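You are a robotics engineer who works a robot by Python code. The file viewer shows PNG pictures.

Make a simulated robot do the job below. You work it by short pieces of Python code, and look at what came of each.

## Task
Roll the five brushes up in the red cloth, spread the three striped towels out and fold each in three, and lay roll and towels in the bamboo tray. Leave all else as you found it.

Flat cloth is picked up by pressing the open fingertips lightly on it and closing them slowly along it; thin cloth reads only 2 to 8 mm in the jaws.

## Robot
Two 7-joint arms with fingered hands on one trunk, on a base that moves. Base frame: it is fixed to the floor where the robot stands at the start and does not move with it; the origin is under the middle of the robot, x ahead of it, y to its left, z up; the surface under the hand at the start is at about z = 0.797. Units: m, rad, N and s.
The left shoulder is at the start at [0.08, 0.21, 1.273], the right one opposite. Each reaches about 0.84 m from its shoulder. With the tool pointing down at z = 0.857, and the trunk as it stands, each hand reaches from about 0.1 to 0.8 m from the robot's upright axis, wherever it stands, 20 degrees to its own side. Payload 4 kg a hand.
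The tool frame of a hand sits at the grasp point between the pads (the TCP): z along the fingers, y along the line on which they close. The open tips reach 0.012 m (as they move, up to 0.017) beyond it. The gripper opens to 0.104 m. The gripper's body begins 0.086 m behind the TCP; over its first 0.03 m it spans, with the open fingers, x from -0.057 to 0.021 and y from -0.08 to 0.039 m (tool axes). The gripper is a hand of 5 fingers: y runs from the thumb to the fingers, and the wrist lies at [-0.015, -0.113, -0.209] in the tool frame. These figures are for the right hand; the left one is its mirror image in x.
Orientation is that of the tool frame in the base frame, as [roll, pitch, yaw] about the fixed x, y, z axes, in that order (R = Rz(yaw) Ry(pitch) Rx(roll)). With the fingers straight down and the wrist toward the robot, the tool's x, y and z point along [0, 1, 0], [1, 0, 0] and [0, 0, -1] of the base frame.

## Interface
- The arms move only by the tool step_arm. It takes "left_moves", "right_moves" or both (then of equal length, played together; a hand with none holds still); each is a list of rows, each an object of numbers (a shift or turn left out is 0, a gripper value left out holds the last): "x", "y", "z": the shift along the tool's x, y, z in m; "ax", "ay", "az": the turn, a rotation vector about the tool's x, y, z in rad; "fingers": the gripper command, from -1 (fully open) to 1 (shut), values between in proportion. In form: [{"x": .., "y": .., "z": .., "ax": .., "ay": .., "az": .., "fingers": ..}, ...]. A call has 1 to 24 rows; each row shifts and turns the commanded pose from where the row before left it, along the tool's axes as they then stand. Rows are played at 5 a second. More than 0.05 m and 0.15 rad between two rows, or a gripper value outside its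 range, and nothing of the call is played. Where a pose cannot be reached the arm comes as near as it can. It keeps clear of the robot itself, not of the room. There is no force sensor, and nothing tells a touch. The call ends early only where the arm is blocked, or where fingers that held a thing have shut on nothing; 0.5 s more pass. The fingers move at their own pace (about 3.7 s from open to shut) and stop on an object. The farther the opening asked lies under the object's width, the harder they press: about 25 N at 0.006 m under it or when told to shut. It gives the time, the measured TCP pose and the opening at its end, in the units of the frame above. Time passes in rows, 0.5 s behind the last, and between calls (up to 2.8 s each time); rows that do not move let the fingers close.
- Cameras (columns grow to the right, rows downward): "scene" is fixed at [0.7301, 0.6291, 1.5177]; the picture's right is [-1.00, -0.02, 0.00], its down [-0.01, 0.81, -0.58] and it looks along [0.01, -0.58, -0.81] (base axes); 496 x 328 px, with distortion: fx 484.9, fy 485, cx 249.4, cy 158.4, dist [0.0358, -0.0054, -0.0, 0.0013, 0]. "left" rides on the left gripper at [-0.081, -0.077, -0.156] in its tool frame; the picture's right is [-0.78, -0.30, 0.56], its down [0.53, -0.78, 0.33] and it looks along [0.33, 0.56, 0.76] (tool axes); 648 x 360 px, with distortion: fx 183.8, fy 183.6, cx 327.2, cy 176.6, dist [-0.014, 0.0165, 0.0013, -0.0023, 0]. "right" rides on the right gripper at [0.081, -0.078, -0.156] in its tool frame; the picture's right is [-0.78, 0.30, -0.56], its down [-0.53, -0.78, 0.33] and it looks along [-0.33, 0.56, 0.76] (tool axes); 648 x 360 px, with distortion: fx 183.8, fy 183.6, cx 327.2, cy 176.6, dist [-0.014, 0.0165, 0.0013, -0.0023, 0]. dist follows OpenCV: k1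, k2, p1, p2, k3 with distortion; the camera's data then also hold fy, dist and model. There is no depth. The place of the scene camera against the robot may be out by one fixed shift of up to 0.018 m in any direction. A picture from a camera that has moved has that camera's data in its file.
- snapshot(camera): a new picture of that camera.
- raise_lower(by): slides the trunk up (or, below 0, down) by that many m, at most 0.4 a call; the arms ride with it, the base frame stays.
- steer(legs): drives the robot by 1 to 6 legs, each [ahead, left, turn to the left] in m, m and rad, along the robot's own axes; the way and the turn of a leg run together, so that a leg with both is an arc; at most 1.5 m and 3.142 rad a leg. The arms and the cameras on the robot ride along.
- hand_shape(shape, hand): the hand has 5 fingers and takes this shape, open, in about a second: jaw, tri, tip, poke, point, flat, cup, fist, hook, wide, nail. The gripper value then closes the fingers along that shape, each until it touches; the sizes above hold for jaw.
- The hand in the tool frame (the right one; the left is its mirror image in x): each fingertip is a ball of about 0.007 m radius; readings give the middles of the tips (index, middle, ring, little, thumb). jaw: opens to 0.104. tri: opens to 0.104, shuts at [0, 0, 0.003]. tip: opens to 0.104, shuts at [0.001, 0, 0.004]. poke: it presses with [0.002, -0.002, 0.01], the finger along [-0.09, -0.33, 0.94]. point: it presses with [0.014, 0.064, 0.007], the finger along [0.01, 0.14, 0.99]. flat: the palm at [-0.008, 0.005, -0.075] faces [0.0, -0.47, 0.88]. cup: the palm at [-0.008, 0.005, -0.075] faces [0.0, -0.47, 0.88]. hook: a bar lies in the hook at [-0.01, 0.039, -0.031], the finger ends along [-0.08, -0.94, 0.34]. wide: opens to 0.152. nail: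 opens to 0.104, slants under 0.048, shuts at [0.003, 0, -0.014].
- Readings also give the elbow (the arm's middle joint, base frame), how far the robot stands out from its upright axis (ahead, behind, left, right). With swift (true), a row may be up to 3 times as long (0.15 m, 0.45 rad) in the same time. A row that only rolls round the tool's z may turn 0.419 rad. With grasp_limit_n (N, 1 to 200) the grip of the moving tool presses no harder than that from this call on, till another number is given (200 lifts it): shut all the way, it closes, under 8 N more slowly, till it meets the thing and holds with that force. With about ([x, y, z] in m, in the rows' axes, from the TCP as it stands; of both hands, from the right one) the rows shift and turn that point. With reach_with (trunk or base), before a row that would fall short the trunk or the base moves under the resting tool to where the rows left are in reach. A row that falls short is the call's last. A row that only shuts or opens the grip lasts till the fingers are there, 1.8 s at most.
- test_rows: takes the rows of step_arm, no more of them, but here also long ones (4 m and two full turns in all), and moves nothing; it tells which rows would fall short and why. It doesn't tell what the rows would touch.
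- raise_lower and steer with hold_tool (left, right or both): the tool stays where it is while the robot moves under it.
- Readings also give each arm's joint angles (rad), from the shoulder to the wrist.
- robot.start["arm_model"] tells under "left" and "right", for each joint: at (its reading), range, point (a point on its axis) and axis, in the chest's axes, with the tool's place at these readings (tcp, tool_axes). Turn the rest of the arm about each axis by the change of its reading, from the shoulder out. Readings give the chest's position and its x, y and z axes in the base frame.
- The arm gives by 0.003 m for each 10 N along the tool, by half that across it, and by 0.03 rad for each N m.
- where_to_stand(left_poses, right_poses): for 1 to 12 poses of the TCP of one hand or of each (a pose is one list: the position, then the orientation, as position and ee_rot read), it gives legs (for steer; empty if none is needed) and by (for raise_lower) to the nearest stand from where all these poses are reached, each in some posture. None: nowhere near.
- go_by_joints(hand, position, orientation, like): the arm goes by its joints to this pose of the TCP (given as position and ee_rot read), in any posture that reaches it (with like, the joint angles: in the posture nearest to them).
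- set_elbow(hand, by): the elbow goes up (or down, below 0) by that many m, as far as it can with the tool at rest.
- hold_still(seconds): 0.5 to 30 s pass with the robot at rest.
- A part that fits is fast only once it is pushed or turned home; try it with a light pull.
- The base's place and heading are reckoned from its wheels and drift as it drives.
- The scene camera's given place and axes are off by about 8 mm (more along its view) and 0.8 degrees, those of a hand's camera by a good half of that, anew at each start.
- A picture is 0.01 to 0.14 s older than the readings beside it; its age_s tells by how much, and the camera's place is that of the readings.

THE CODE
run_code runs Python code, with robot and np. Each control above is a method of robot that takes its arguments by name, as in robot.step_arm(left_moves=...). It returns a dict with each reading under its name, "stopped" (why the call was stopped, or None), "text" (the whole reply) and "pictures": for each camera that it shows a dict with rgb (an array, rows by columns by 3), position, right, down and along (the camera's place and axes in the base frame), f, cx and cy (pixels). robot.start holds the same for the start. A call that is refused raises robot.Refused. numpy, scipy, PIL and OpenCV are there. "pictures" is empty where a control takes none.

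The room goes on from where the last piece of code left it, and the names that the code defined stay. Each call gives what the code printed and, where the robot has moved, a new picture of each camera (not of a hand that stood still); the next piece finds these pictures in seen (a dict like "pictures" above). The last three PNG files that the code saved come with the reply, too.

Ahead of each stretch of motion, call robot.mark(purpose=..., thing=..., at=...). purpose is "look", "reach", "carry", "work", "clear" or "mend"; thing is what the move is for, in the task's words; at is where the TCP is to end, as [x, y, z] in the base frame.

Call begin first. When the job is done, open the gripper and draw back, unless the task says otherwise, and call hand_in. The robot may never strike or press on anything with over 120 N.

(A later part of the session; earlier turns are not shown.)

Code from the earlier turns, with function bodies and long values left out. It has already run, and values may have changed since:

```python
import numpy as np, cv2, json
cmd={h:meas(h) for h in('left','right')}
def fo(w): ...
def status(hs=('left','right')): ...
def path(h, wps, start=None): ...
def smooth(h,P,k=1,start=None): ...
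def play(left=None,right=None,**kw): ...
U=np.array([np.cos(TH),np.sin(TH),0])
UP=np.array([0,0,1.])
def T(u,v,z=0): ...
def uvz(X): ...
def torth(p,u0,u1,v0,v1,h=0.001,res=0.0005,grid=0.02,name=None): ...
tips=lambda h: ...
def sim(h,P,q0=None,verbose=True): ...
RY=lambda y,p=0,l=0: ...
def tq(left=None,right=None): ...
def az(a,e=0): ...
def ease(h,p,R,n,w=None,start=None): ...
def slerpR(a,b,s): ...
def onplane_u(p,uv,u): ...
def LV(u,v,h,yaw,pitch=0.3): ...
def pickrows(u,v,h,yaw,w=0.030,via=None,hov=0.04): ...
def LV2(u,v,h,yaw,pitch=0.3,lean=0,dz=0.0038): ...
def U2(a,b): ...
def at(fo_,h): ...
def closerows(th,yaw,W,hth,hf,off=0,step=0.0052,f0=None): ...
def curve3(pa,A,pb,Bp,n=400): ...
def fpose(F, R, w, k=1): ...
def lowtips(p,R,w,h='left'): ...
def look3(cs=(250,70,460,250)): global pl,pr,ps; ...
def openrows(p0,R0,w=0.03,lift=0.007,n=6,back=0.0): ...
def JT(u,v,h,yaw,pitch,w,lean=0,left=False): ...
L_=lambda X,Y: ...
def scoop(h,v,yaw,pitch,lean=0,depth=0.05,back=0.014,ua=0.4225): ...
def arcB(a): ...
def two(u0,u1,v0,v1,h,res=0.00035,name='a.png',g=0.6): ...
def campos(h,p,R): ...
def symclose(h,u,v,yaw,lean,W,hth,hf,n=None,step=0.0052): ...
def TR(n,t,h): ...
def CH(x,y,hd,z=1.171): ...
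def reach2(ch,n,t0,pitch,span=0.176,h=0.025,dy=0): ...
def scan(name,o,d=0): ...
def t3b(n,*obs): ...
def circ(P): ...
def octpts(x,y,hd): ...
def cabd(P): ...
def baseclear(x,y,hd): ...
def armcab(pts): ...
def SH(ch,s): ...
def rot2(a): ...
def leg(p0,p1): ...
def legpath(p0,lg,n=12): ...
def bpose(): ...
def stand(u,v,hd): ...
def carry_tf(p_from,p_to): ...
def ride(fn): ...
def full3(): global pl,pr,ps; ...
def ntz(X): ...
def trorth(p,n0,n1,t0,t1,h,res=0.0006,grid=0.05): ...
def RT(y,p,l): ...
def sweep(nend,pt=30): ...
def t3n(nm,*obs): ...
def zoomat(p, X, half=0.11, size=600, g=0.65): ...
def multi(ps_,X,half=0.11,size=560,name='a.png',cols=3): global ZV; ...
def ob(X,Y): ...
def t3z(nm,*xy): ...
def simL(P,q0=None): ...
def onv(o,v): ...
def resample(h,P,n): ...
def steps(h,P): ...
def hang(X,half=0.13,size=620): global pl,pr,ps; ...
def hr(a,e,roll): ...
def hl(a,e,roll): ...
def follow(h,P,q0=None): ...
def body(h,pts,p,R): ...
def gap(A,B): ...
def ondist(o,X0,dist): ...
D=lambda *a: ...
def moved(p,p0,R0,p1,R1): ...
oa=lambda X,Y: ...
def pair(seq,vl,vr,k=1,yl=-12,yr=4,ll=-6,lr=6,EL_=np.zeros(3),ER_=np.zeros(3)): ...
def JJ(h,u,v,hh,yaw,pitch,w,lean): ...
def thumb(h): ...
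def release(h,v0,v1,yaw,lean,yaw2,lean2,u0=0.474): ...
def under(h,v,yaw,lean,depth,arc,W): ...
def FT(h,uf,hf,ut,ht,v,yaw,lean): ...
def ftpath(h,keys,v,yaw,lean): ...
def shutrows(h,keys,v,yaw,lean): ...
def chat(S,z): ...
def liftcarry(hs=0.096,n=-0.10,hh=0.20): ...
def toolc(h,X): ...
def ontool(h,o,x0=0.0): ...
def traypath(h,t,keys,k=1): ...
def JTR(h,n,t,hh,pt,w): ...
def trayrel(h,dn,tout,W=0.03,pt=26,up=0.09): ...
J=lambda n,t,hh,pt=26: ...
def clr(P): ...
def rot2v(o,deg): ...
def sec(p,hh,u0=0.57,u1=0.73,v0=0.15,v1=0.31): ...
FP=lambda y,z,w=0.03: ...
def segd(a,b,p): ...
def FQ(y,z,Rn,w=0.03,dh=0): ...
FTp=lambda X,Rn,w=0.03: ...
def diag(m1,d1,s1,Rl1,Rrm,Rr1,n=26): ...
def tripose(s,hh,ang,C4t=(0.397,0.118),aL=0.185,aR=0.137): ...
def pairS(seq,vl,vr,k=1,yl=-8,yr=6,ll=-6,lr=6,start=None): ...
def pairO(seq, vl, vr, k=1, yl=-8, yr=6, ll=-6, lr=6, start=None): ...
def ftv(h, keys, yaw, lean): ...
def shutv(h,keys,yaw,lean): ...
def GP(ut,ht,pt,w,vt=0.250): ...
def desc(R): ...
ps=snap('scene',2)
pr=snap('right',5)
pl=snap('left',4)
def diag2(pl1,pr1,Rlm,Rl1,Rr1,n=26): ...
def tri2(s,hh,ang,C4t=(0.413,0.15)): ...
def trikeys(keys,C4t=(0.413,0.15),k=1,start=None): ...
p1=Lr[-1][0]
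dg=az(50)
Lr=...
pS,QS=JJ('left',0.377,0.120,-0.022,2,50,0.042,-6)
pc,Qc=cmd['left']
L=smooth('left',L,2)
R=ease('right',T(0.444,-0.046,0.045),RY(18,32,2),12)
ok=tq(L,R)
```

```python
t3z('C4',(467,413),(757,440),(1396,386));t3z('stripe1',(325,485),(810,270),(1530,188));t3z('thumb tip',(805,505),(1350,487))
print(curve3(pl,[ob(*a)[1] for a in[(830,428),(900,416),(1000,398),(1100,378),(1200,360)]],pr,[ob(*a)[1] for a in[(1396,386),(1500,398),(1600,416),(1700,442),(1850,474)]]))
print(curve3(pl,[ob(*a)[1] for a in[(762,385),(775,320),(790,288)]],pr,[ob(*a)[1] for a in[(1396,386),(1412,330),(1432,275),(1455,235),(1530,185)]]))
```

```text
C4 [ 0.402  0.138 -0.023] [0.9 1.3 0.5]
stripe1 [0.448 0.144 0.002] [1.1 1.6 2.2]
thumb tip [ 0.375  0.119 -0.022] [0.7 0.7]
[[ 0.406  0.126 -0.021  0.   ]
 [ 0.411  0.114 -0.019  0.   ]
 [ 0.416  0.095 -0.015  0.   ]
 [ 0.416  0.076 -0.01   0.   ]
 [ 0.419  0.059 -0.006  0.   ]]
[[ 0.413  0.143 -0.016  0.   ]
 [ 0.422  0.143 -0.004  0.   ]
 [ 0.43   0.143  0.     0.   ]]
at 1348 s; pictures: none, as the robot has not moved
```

```python
v_=0.120
kl=[(0.4134,0.0214,0.377,-0.022,v_),(0.424,0.015,0.388,-0.036,v_,2),(0.447,0.014,0.412,-0.036,v_,3),(0.446,0.0125,0.419,-0.024,v_,3),(0.438,0.011,0.4205,-0.012,v_,3),(0.4305,0.0085,0.420,-0.0035,v_,3)]
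L=shutv('left',kl,2,-6);L+=[(L[-1][0],L[-1][1],1.0)]
ok=tq(L);print(ok,steps('left',L));simL(L);assert ok[0] and steps('left',L)[1]<0.15
robot.mark(purpose='reach',thing='grey striped towel, second hem corner',at=list(map(float,L[-1][0])))
play(left=L,grasp_limit_n=18);status();print([toolc('left',t) for t in tips('left')])
hang(T(0.425,0.11,0.005),half=0.06)
```

```text
(True, 'every row is in reach') (0.008, 0.061)
L err 0.0000 cab 0.213 margin 0.57 elbow [-0.09  0.22  0.12] [-0.08 -0.52 -0.15  1.73  0.45  0.39 -0.43]
left p [0.4036 0.1697 0.8038] err mm [-2.3  2.3  1.8] rot [0.2 0.2 0.3] open 0.0 elbow [-0.119, 0.21, 0.924] q [-0.105, -0.531, -0.134, 1.749, 0.48, 0.393, -0.459]
right p [0.4458 0.0088 0.8374] err mm [-0.6  4.2 -4.6] rot [-0.3  0.3  0.3] open 0.0039 elbow [0.258, -0.394, 1.0] q [0.89, 0.918, -2.21, 1.965, -0.562, -1.009, 1.628]
t 1351.4 stopped None chest [-0.006, -0.0102, 1.1724]
[array([-0.0066,  0.0029,  0.0042]), array([0.0115, 0.0047, 0.0066]), array([ 0.028 ,  0.0004, -0.    ]), array([ 0.0422,  0.0022, -0.0121]), array([-0.0007, -0.0093,  0.0052])]
at 1352 s; pictures: scene, left, a.png
```

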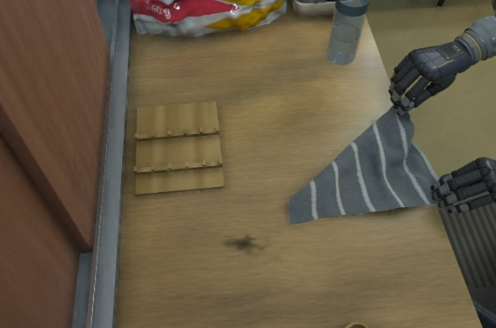

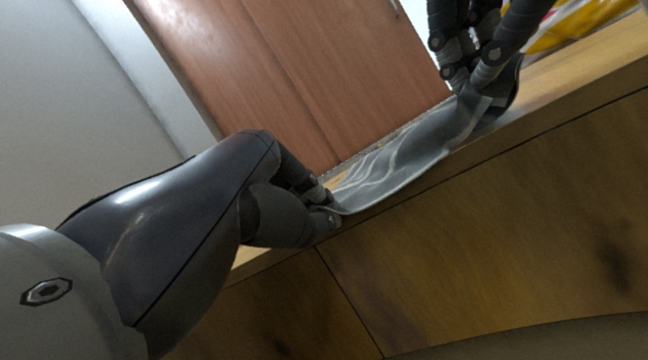

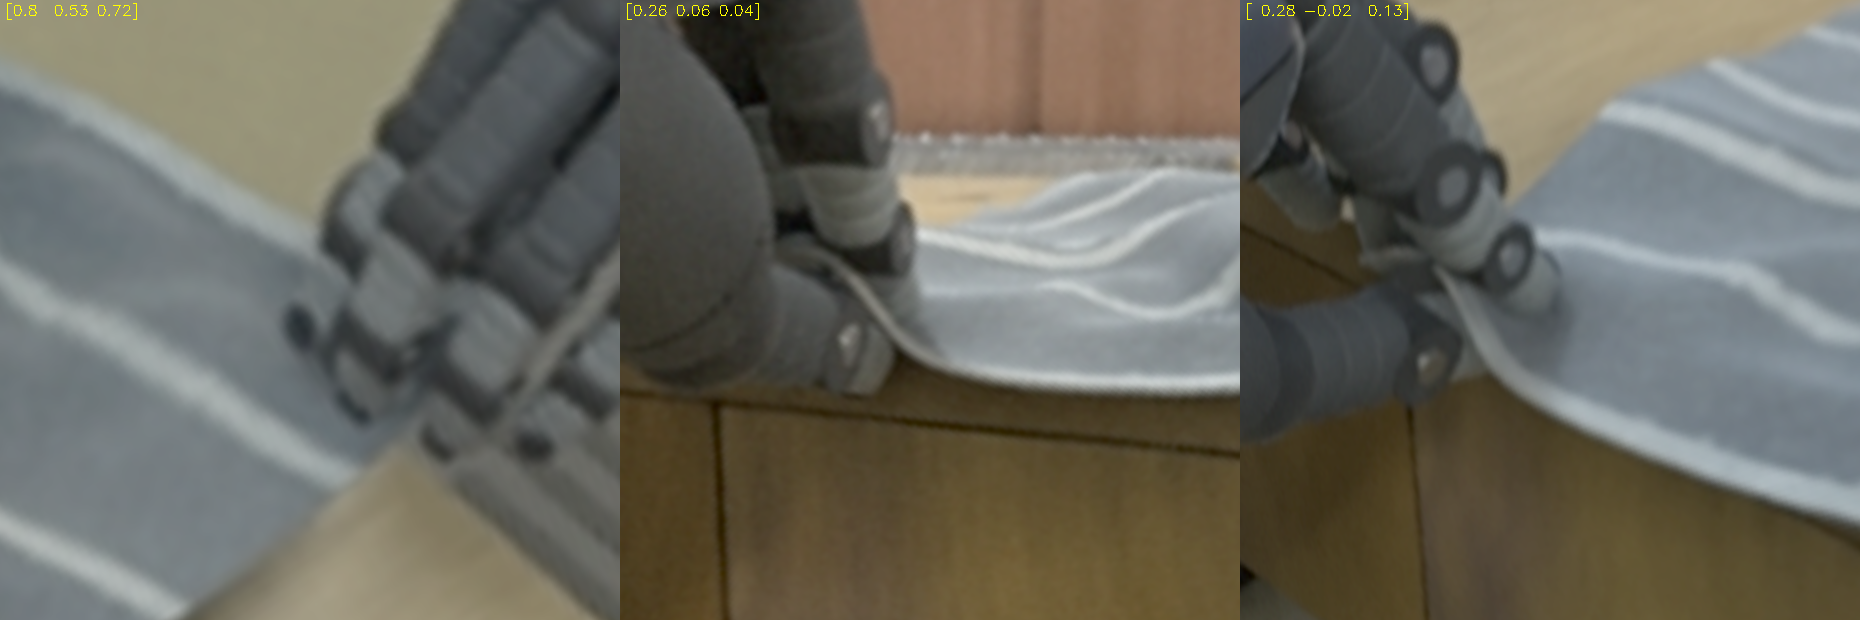

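```python
VLg,VRg=0.147,-0.039
L,R=pairS([(0.455,0.09,42,4),(0.52,0.22,40,5),(0.63,0.325,42,5),(0.725,0.335,45,5)],VLg,VRg,yl=-6,yr=8)
ok=tq(L,R);print(ok,steps('left',L),steps('right',R));simL(L)
q=None
for i in range(0,19,3): q=sim('right',R[i:i+3],q0=q)
print([round(float(np.linalg.norm(a[0]-b[0])),3) for a,b in zip(L,R)])
```

```text
(True, 'every row is in reach') (0.03, 0.057) (0.03, 0.056)
L err 0.0000 cab 0.214 margin 0.38 elbow [0.3  0.19 0.18] [-0.01  0.93  0.06  1.4   0.25 -0.92 -0.15]
err 0.0000 bottle 0.156 margin 0.37 elbow_h 0.18 q [ 0.88  0.84 -2.17  1.99 -0.69 -1.13  1.65]
err 0.0000 bottle 0.148 margin 0.43 elbow_h 0.18 q [ 0.77  0.9  -1.92  2.06 -0.5  -1.18  1.51]
err 0.0000 bottle 0.125 margin 0.50 elbow_h 0.21 q [ 0.63  1.1  -1.6   2.05 -0.12 -1.22  1.36]
err 0.0000 bottle 0.108 margin 0.56 elbow_h 0.26 q [ 0.54  1.28 -1.4   1.86  0.13 -1.12  1.27]
err 0.0000 bottle 0.091 margin 0.76 elbow_h 0.30 q [ 0.47  1.4  -1.31  1.62  0.26 -0.98  1.19]
err 0.0000 bottle 0.071 margin 0.74 elbow_h 0.32 q [ 0.39  1.43 -1.3   1.39  0.26 -0.81  1.16]
err 0.0000 bottle 0.065 margin 0.73 elbow_h 0.33 q [ 0.36  1.44 -1.3   1.3   0.26 -0.76  1.15]
[0.174, 0.177, 0.18, 0.183, 0.185, 0.185, 0.185, 0.185, 0.185, 0.185, 0.185, 0.185, 0.185, 0.185, 0.185, 0.185, 0.185, 0.185, 0.185]
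at 1352 s; pictures: scene
```

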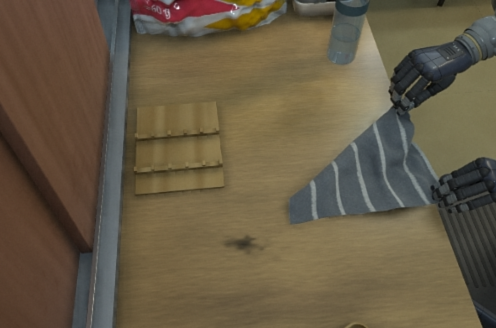

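```python
robot.mark(purpose='work',thing='spread the grey striped towel',at=list(map(float,L[-1][0])))
play(left=L,right=R,grasp_limit_n=18);status()
full3()
```

```text
left p [0.7039 0.2297 1.1295] err mm [ 0.7  1.6 -2.5] rot [0.6 0.  0.3] open 0.0 elbow [0.276, 0.231, 0.976] q [-0.002, 0.923, 0.044, 1.421, 0.251, -0.941, -0.145]
right p [0.7254 0.0458 1.1291] err mm [-0.4  0.9 -3.9] rot [-0.4  0.1  0.2] open 0.0039 elbow [0.375, -0.302, 1.112] q [0.361, 1.389, -1.251, 1.33, 0.215, -0.775, 1.126]
t 1356.2 stopped None chest [-0.0033, -0.0094, 1.1727]
at 1357 s; pictures: scene, right, left, a.png, b.png, c.png
```

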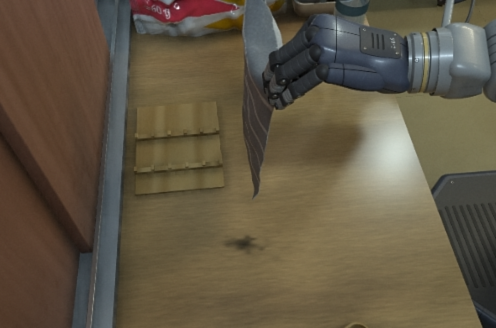

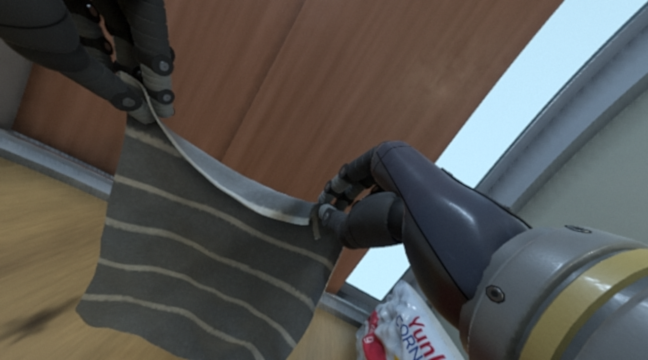

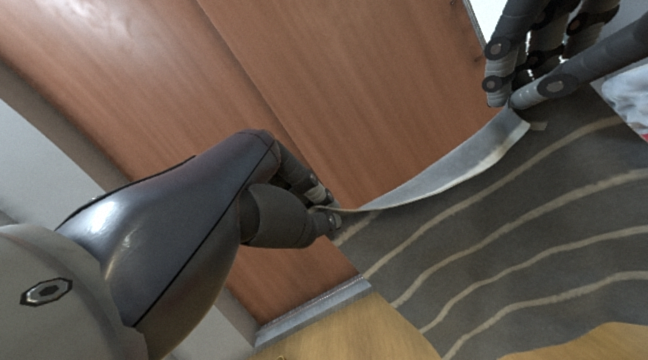

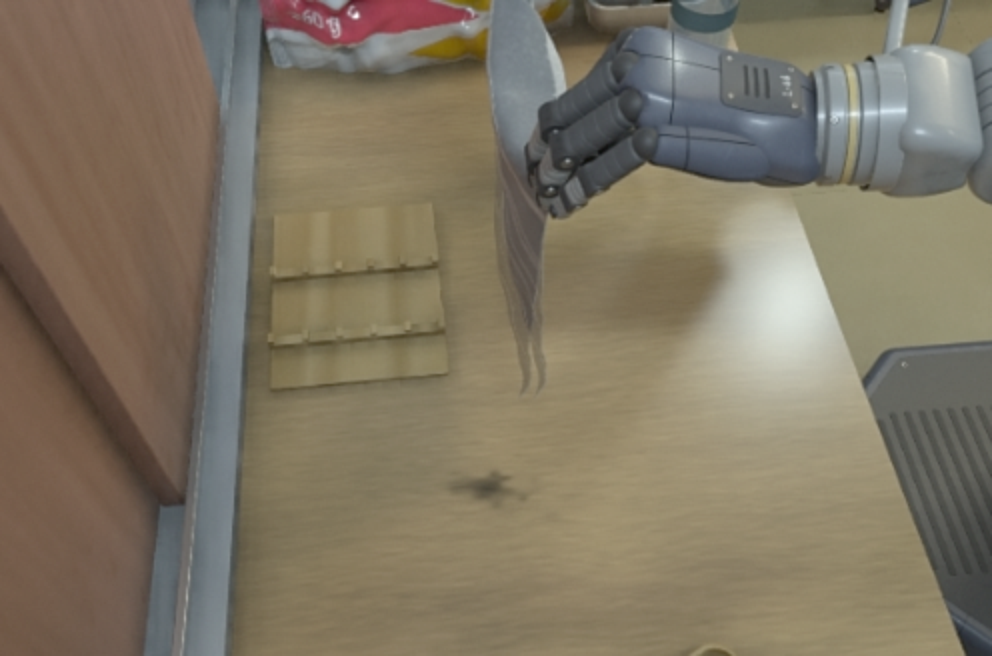

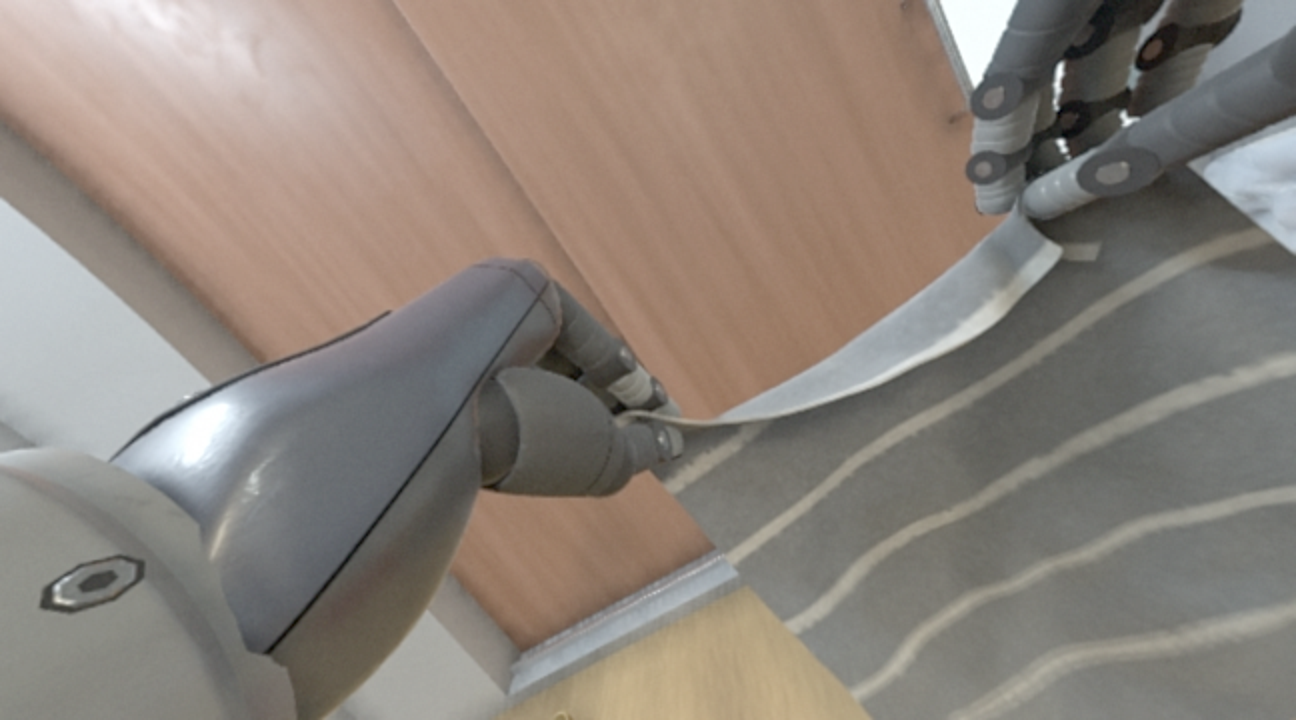

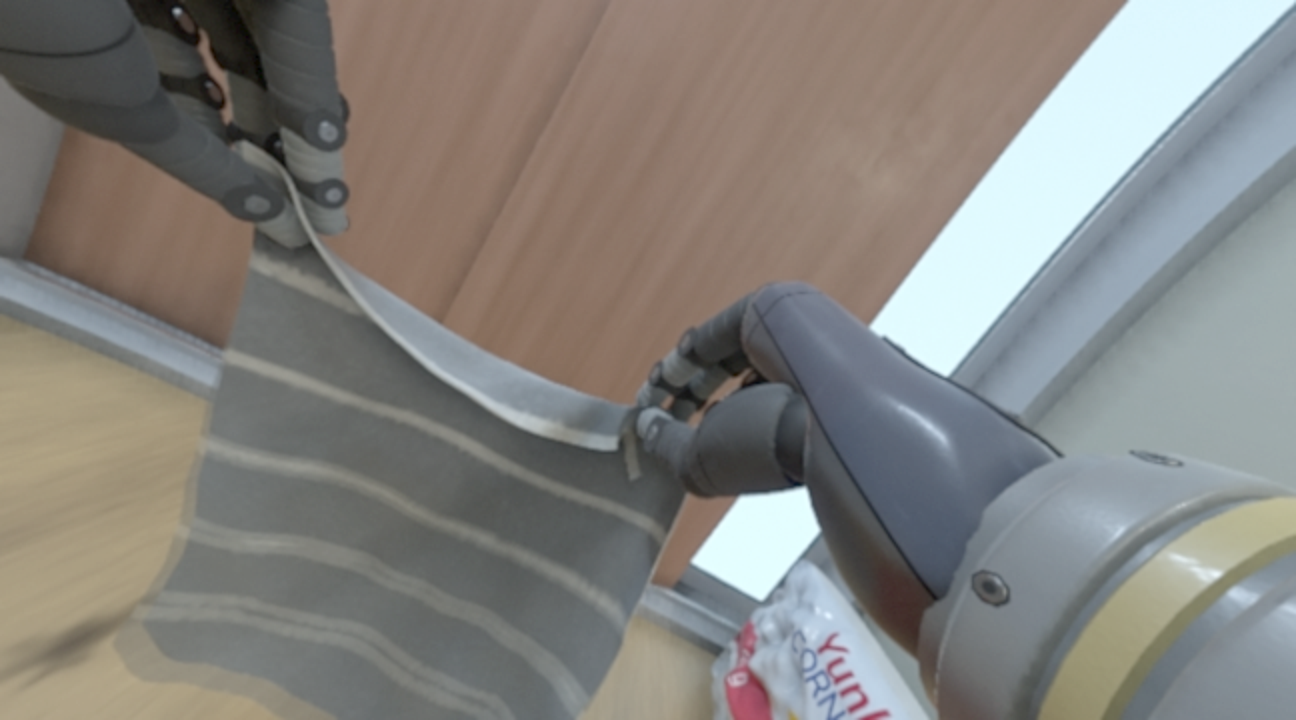

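```python
VLg,VRg=0.152,-0.039
sq=[(0.712,0.275,45,3,0,0.010),(0.662,0.218,45,3,-0.003,0.008),(0.598,0.155,46,4,-0.006,0.006),(0.534,0.094,47,4,-0.008,0.004),(0.476,0.045,48,3,-0.010,0.002),(0.450,0.027,48,2,-0.011,0),(0.434,0.020,48,2,-0.011,-0.003)]
L,R=pairO(sq,VLg,VRg,yl=-6,yr=8)
ok=tq(L,R);print(ok,steps('left',L),steps('right',R));simL(L)
q=None
for i in range(0,len(R),3): q=sim('right',R[i:i+3],q0=q)
```

```text
(True, 'every row is in reach') (0.026, 0.006) (0.025, 0.006)
L err 0.0002 cab 0.213 margin 0.62 elbow [-0.09  0.17  0.13] [ 0.21 -0.54 -0.05  1.85  1.99 -0.38 -2.  ]
err 0.0000 bottle 0.033 margin 0.81 elbow_h 0.28 q [ 0.39  1.25 -1.29  1.39  0.05 -0.76  1.19]
err 0.0000 bottle 0.034 margin 0.98 elbow_h 0.22 q [ 0.48  1.06 -1.36  1.55 -0.16 -0.8   1.26]
err 0.0000 bottle 0.067 margin 0.89 elbow_h 0.18 q [ 0.58  0.86 -1.47  1.68 -0.39 -0.82  1.32]
err 0.0000 bottle 0.098 margin 0.81 elbow_h 0.14 q [ 0.74  0.66 -1.64  1.75 -0.65 -0.8   1.39]
err 0.0000 bottle 0.115 margin 0.60 elbow_h 0.12 q [ 0.99  0.55 -1.96  1.78 -0.95 -0.8   1.57]
err 0.0000 bottle 0.142 margin 0.27 elbow_h 0.12 q [ 1.12  0.57 -2.29  1.76 -1.18 -0.94  1.82]
err 0.0000 bottle 0.171 margin 0.13 elbow_h 0.13 q [ 1.16  0.58 -2.44  1.76 -1.25 -1.03  1.89]
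at 1360 s; pictures: scene
```

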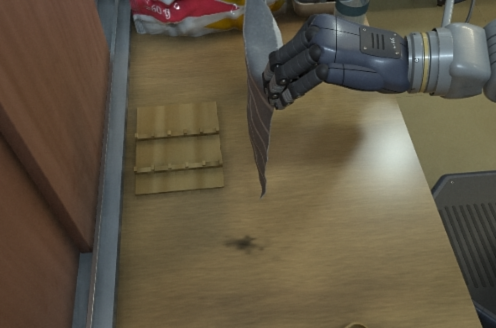

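```python
robot.mark(purpose='work',thing='spread the grey striped towel',at=list(map(float,cmd['right'][0])))
ride(lambda:robot.set_elbow(hand='right',by=-0.10));status()
L,R=pairO(sq,VLg,VRg,yl=-6,yr=8)
ok=tq(L,R);print(ok,steps('left',L),steps('right',R));simL(L)
q=None
for i in range(0,len(R),3): q=sim('right',R[i:i+3],q0=q)
```

```text
stopped None base [-0.007 -0.009] 6.1 chest z 1.1731
left p [0.7042 0.2303 1.1291] err mm [ 0.7  1.6 -2.5] rot [0.6 0.  0.3] open 0.0 elbow [0.276, 0.231, 0.976] q [-0.003, 0.922, 0.044, 1.421, 0.251, -0.939, -0.145]
right p [0.7265 0.0462 1.1285] err mm [-0.4  0.9 -3.9] rot [-0.4  0.1  0.2] open 0.0039 elbow [0.352, -0.231, 1.019] q [0.14, 1.084, -0.691, 1.325, 0.096, -0.833, 0.609]
t 1361.4 stopped None chest [-0.003, -0.0088, 1.1731]
(True, 'every row is in reach') (0.026, 0.006) (0.025, 0.006)
L err 0.0002 cab 0.213 margin 0.61 elbow [-0.09  0.17  0.13] [ 0.21 -0.54 -0.05  1.85  1.99 -0.38 -2.01]
err 0.0000 bottle 0.040 margin 1.12 elbow_h 0.18 q [ 0.17  0.93 -0.72  1.39 -0.01 -0.77  0.64]
err 0.0000 bottle 0.049 margin 1.01 elbow_h 0.14 q [ 0.21  0.69 -0.76  1.55 -0.16 -0.74  0.67]
err 0.0000 bottle 0.081 margin 0.89 elbow_h 0.10 q [ 0.27  0.44 -0.79  1.68 -0.33 -0.65  0.68]
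err 0.0000 bottle 0.098 margin 0.81 elbow_h 0.08 q [ 0.31  0.17 -0.8   1.75 -0.5  -0.5   0.67]
err 0.0000 bottle 0.115 margin 0.79 elbow_h 0.08 q [ 0.37 -0.12 -0.77  1.78 -0.72 -0.27  0.71]
err 0.0000 bottle 0.142 margin 0.72 elbow_h 0.09 q [ 0.55 -0.43 -0.76  1.76 -0.89  0.05  0.66]
err 0.0000 bottle 0.171 margin 0.59 elbow_h 0.12 q [ 0.57 -0.57 -0.69  1.76 -0.9   0.19  0.59]
at 1362 s; pictures: scene
```

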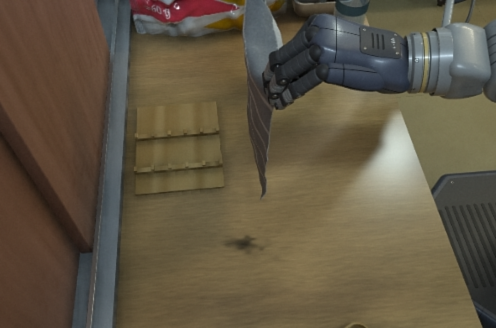

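```python
robot.mark(purpose='work',thing='spread the grey striped towel',at=list(map(float,L[-1][0])))
play(left=L,right=R,grasp_limit_n=18);status()
look3((200,60,470,270));torth(ps,0.38,0.78,-0.14,0.24,res=0.0005,grid=0.05,name='a.png');None
```

```text
left p [0.3998 0.202  0.8139] err mm [-2.8  3.1 -0.1] rot [ 0.5 -0.2  0.3] open 0.0 elbow [-0.118, 0.171, 0.925] q [0.103, -0.541, 0.016, 1.859, 2.035, -0.342, -2.011]
right p [0.436  0.0164 0.8135] err mm [-0.6  4.4 -4.5] rot [-0.  -0.   0.2] open 0.0039 elbow [-0.062, -0.157, 0.922] q [0.511, -0.532, -0.686, 1.74, -0.572, 0.166, 0.302]
t 1367.0 stopped None chest [-0.0063, -0.0091, 1.1723]
at 1368 s; pictures: scene, right, left, b.png, c.png, a.png
```

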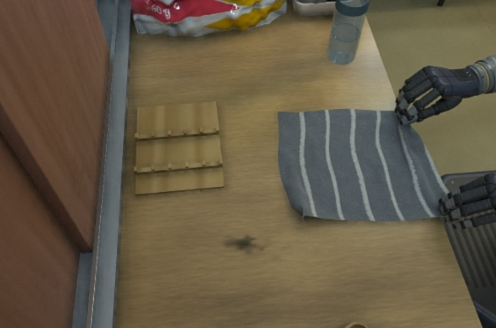

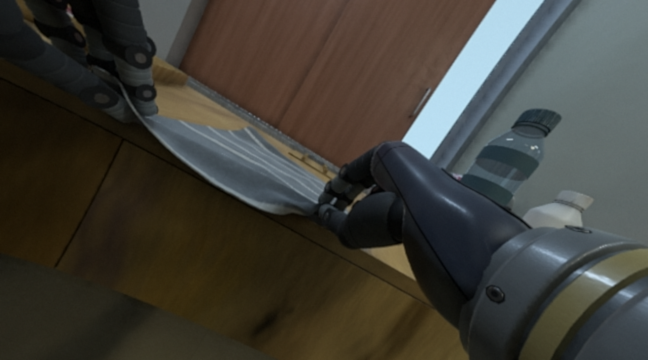

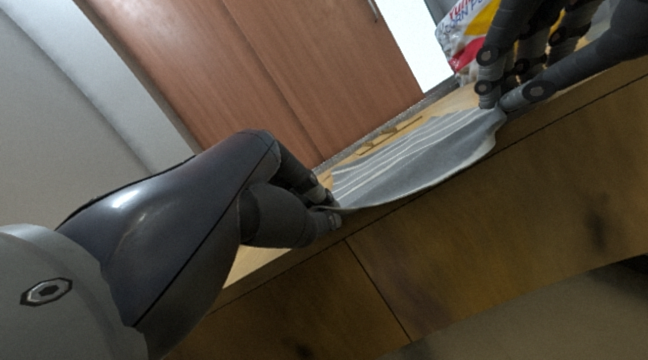

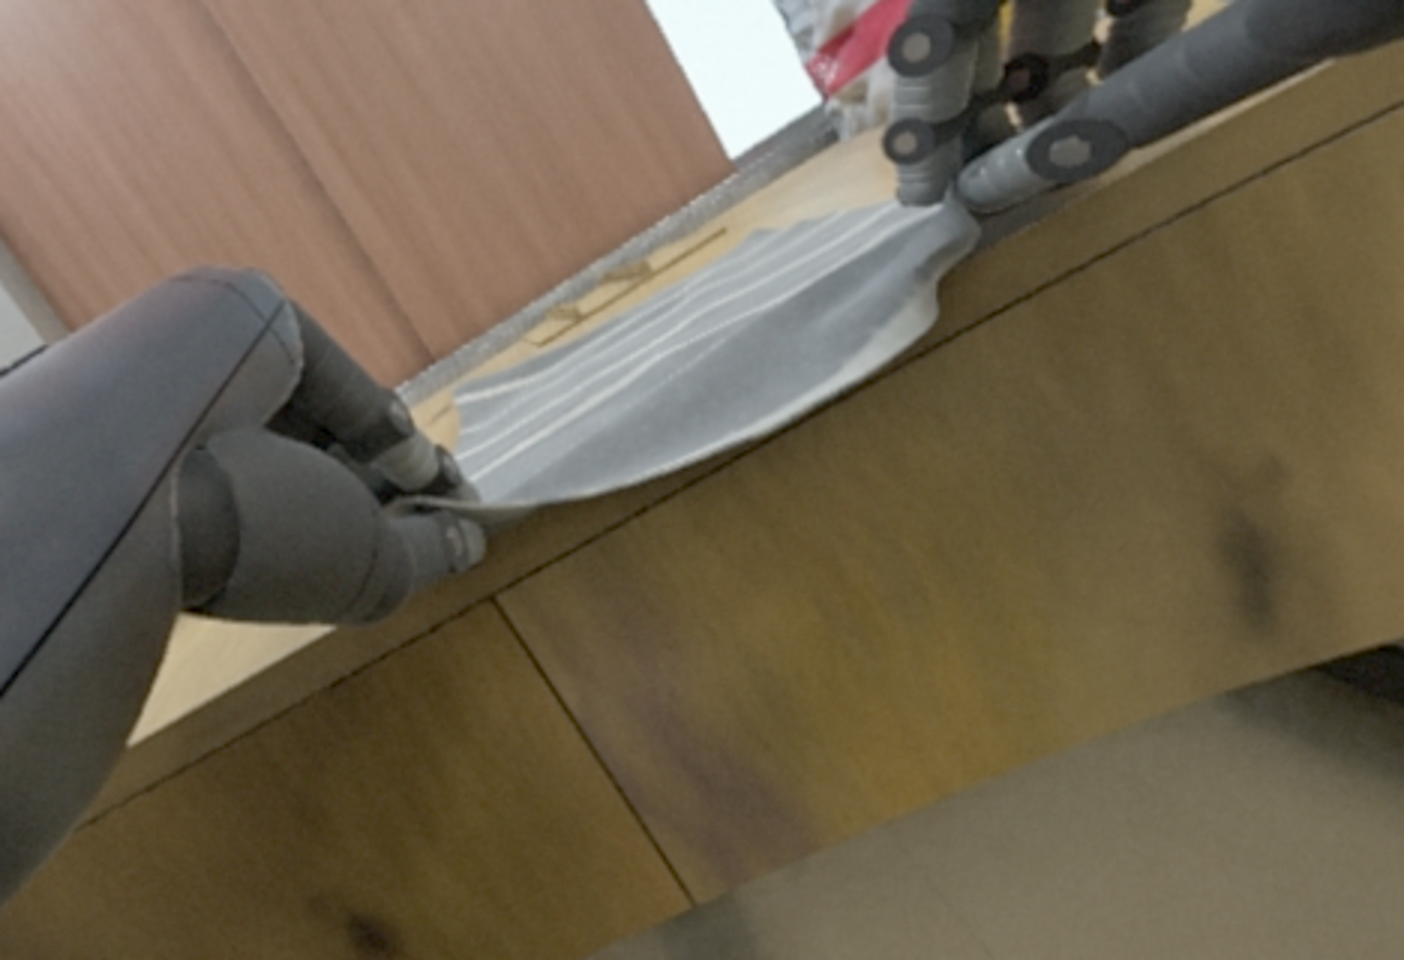

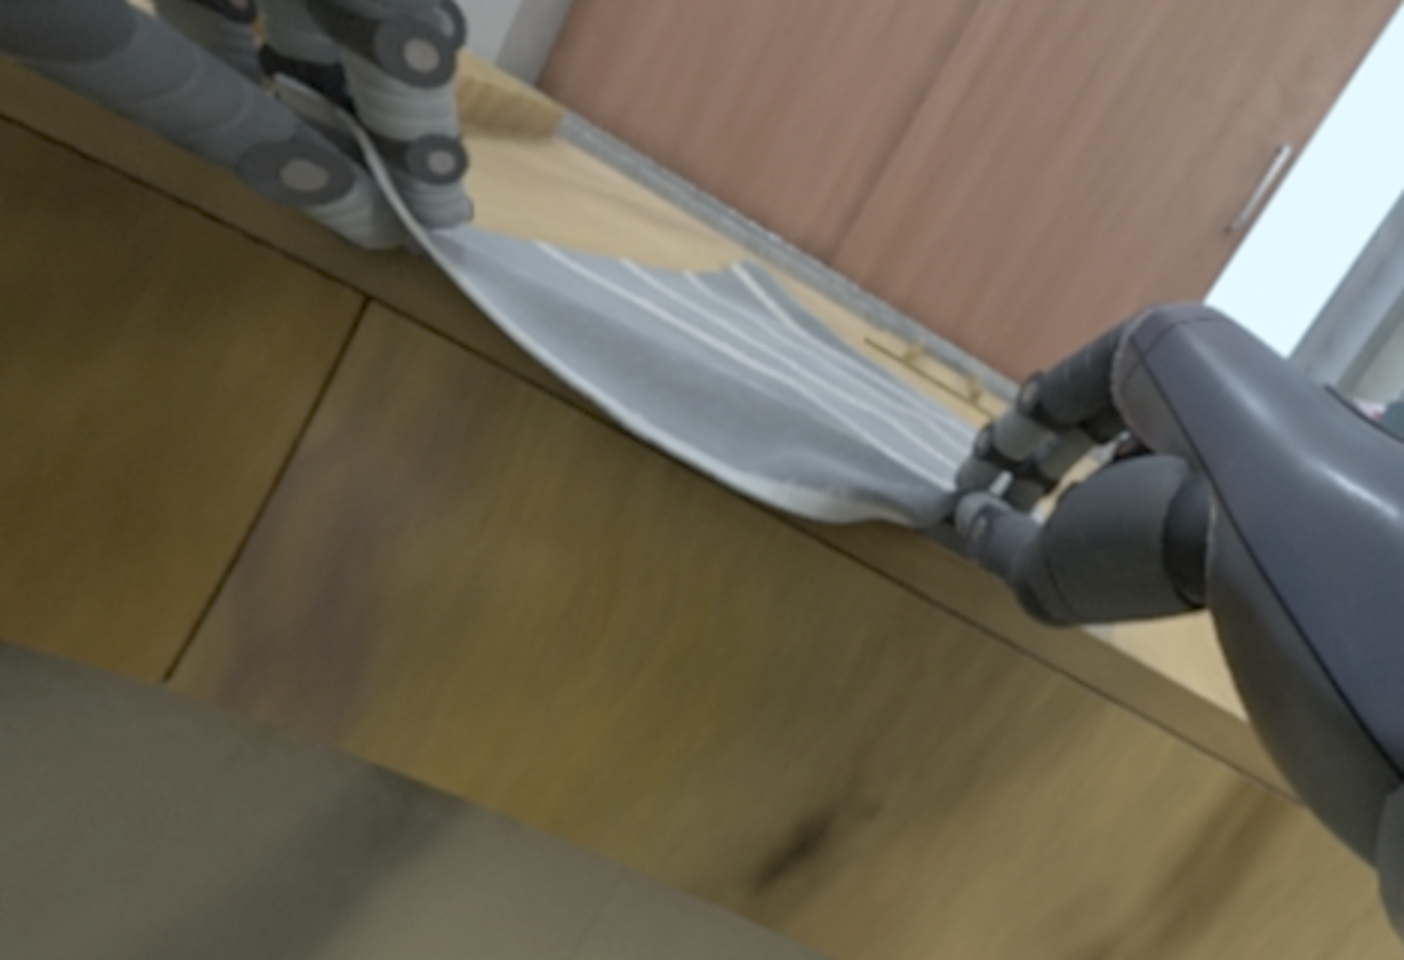

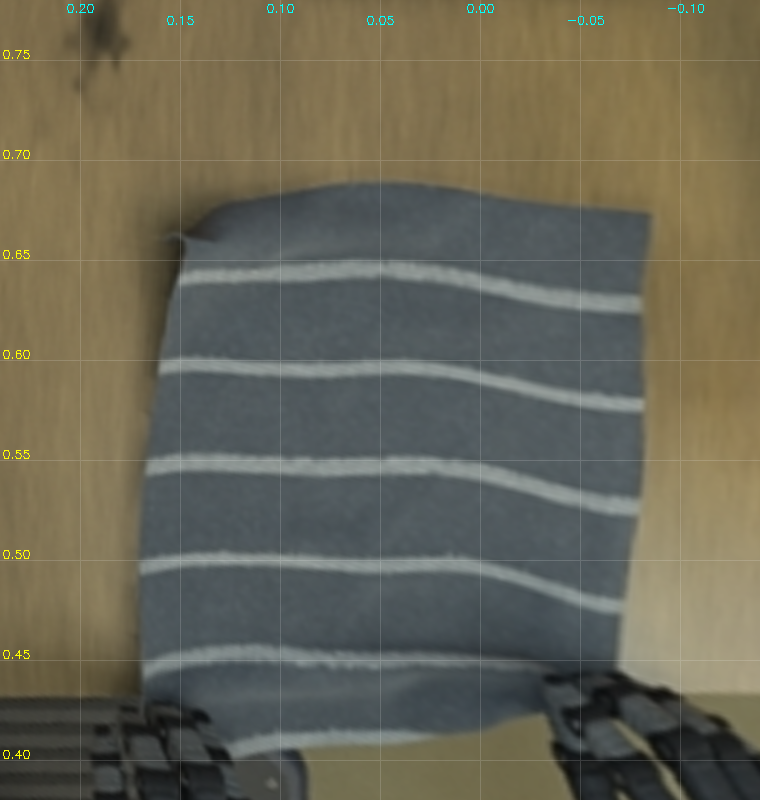

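```python
L,R=pairO([(0.411,0.019,47,4,-0.006,-0.004)],VLg,VRg-0.003,yl=-6,yr=8)
kr=[(0.417,0.0225,0.407,0.012,-0.042),(0.419,0.024,0.400,0.005,-0.042,2),(0.421,0.028,0.390,0.000,-0.042,2),(0.419,0.032,0.378,-0.003,-0.042,2),(0.410,0.033,0.366,-0.016,-0.044,3)]
R+=ftv('right',kr,8,6)
ok=tq(L,R);print(ok,steps('left',L),steps('right',R));simL(L);sim('right',R);assert ok[0] and steps('right',R)[1]<0.15
robot.mark(purpose='mend',thing='grey striped towel, turned-under corner',at=list(map(float,R[-1][0])))
play(left=L,right=R,grasp_limit_n=18);status()
look3((200,60,470,270));hang(T(0.415,-0.04,-0.005),half=0.07)
```

```text
(True, 'every row is in reach') (0.005, 0.004) (0.006, 0.049)
L err 0.0000 cab 0.213 margin 0.56 elbow [-0.11  0.18  0.14] [ 0.14 -0.59 -0.01  1.88  2.06 -0.36 -2.05]
err 0.0000 bottle 0.187 margin 0.47 elbow_h 0.13 q [ 0.41 -0.68 -0.55  1.78 -0.58  0.31  0.27]
left p [0.382  0.1993 0.8122] err mm [-2.7  2.5  0.2] rot [ 0.6 -0.2  0.3] open 0.0 elbow [-0.132, 0.165, 0.937] q [0.12, -0.602, 0.012, 1.892, 2.035, -0.358, -2.021]
right p [0.3881 0.0088 0.8041] err mm [-0.7  4.8 -5.1] rot [-0.4  0.3  0.5] open 0.0486 elbow [-0.101, -0.16, 0.95] q [0.41, -0.679, -0.553, 1.754, -0.499, 0.337, 0.202]
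t 1373.3 stopped None chest [-0.0066, -0.0092, 1.1726]
at 1376 s; pictures: scene, right, left, b.png, c.png, a.png
```

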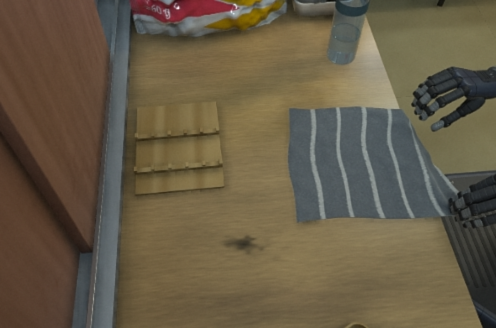

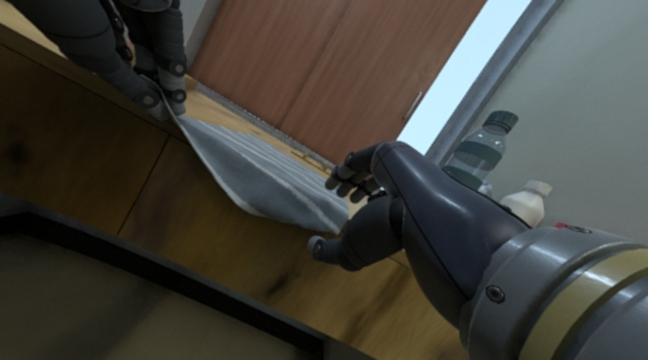

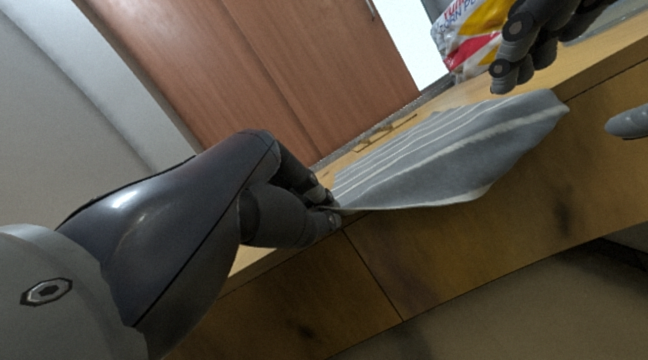

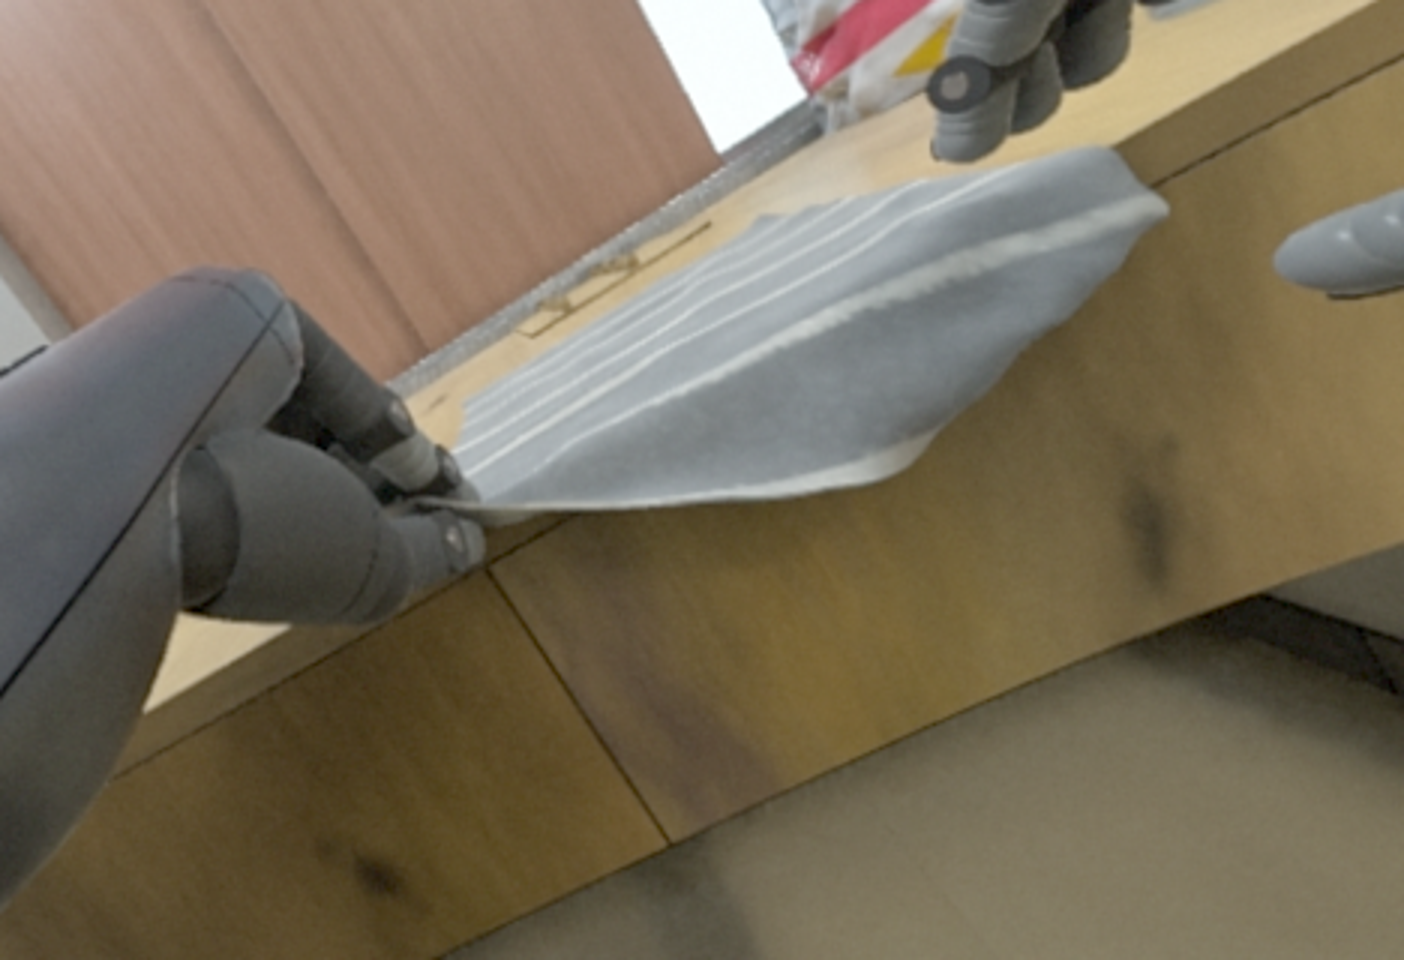

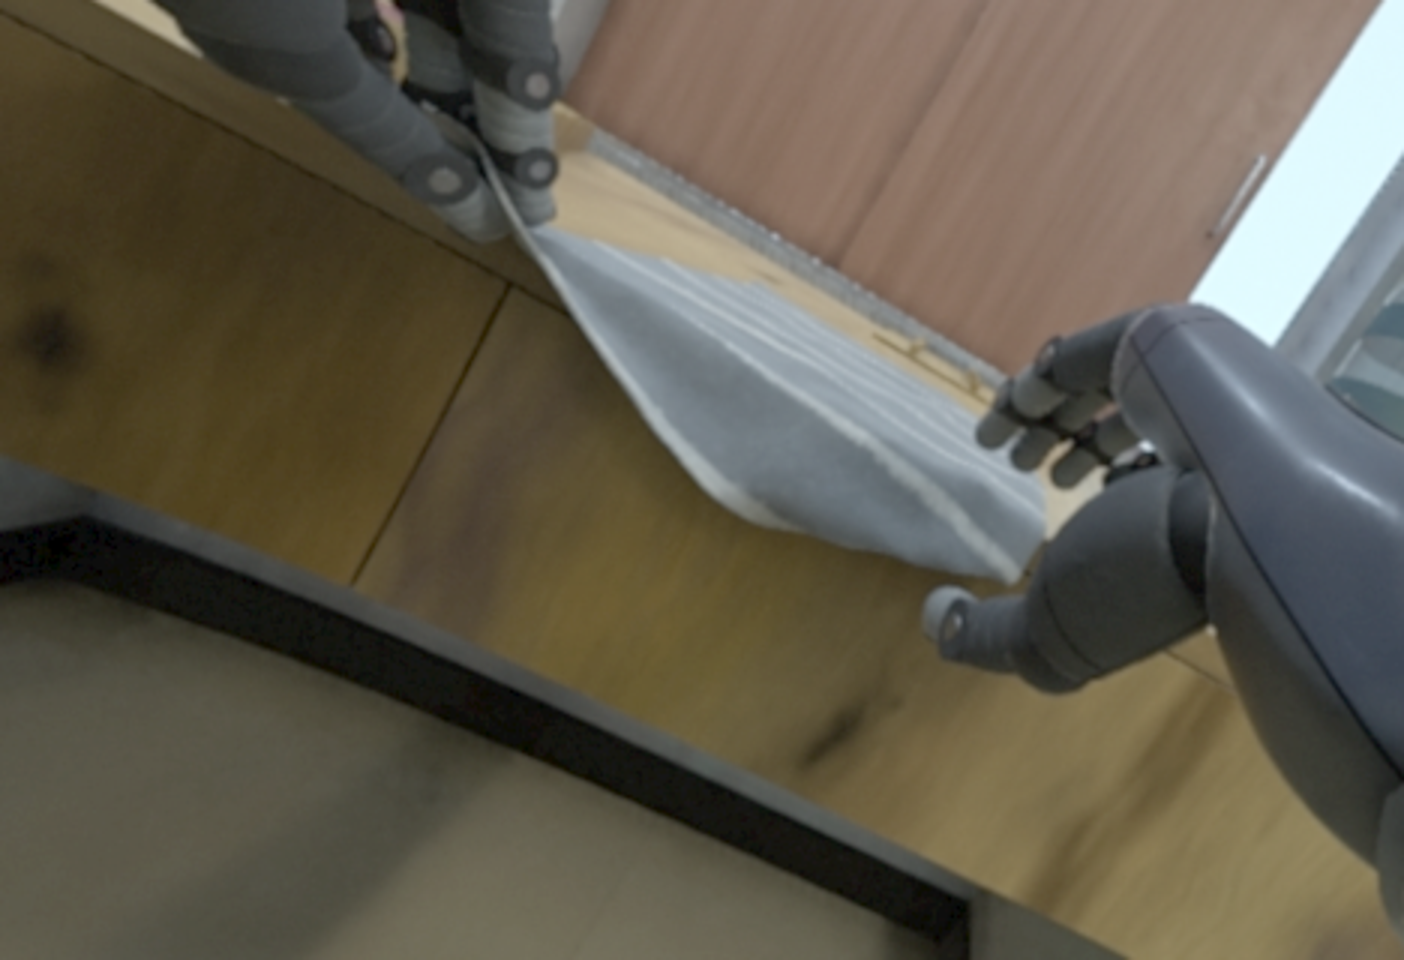

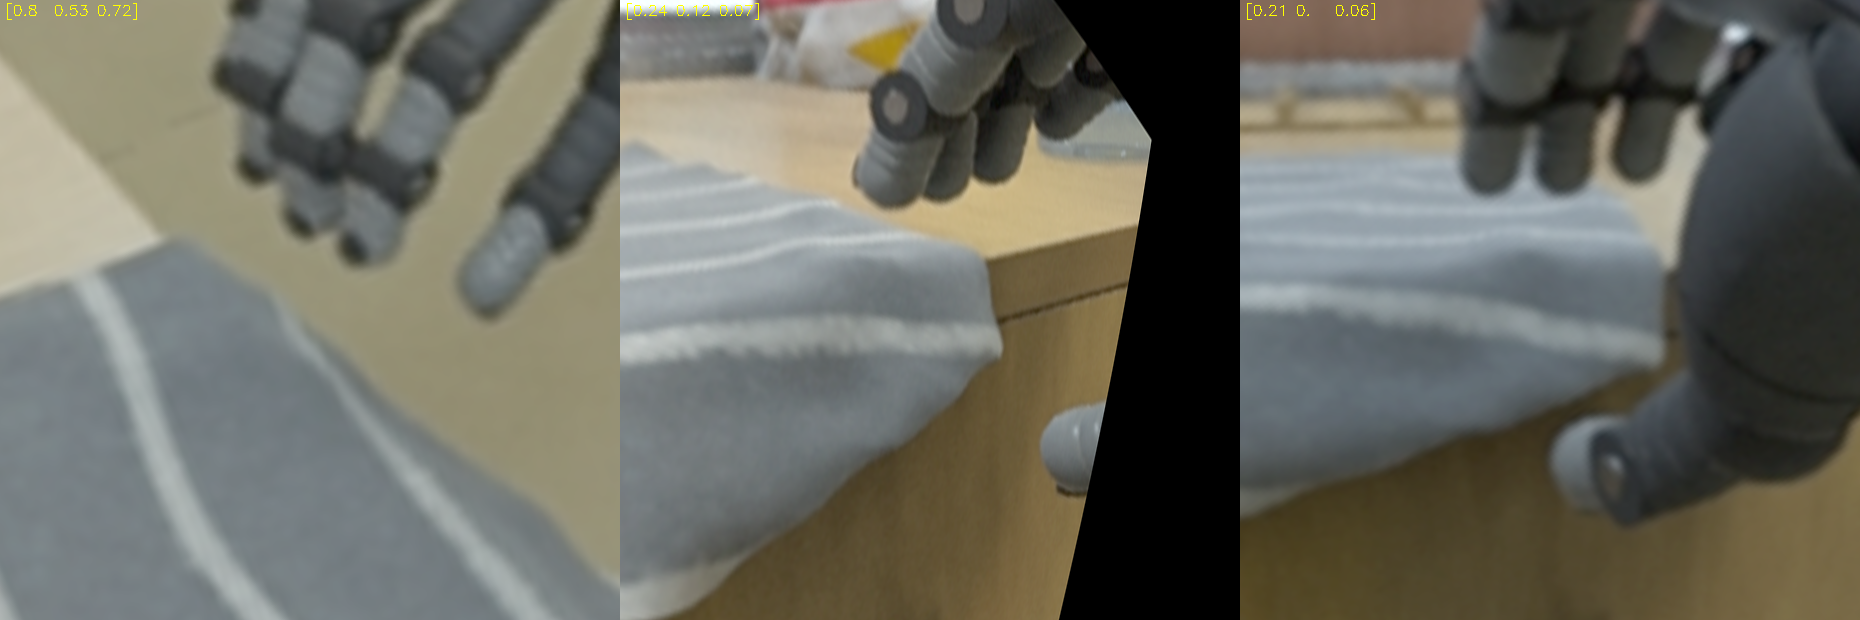

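```python
print(thumb('right'),uvz(cmd['right'][0]))
J=lambda u,hh,pt=48,w=0.045,v=-0.050:JJ('right',u,v,hh,8,pt,w,6)
R=path('right',[(*J(0.385,0.028,44),None,3),(*J(0.455,0.028,36),None,4),(*J(0.470,0.018,34),None,1)]);R=smooth('right',R,1)
R+=path('right',[(*J(0.473,0.0115,34),None,2),(*J(0.518,0.0115,34),None,7)],start=R[-1])
L=[(cmd['left'][0],cmd['left'][1],None)]*10+ease('left',cmd['left'][0]+U*0.016+UP*0.002,cmd['left'][1],7)
ok=tq(L,R);print(ok,steps('right',R));sim('right',R);assert ok[0]
robot.mark(purpose='mend',thing='grey striped towel, turned-under corner',at=list(map(float,R[-1][0])))
play(left=L,right=R,grasp_limit_n=18);status();print(thumb('right'))
look3((200,60,470,270));hang(T(0.425,-0.04,-0.005),half=0.07)
```

```text
[ 0.3666 -0.0401 -0.0213] [ 0.3868 -0.0401  0.0122]
(True, 'every row is in reach') (0.018, 0.035)
err 0.0000 bottle 0.107 margin 0.50 elbow_h 0.08 q [ 0.33  0.08 -0.76  1.66 -0.35 -0.52  0.52]
left p [0.3973 0.2014 0.8141] err mm [-3.3  2.8  0.1] rot [ 0.6 -0.1  0.2] open 0.0 elbow [-0.121, 0.177, 0.927] q [0.068, -0.548, 0.031, 1.876, 1.988, -0.312, -1.953]
right p [0.5432 0.0198 0.8287] err mm [-0.9  3.6 -0.2] rot [-0.4  0.5  0.4] open 0.0513 elbow [0.1, -0.227, 0.873] q [0.386, 0.077, -0.831, 1.662, -0.377, -0.51, 0.555]
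t 1383.2 stopped None chest [-0.0067, -0.0094, 1.1727]
[ 0.5151 -0.0465  0.0091]
at 1386 s; pictures: scene, right, left, b.png, c.png, a.png
```

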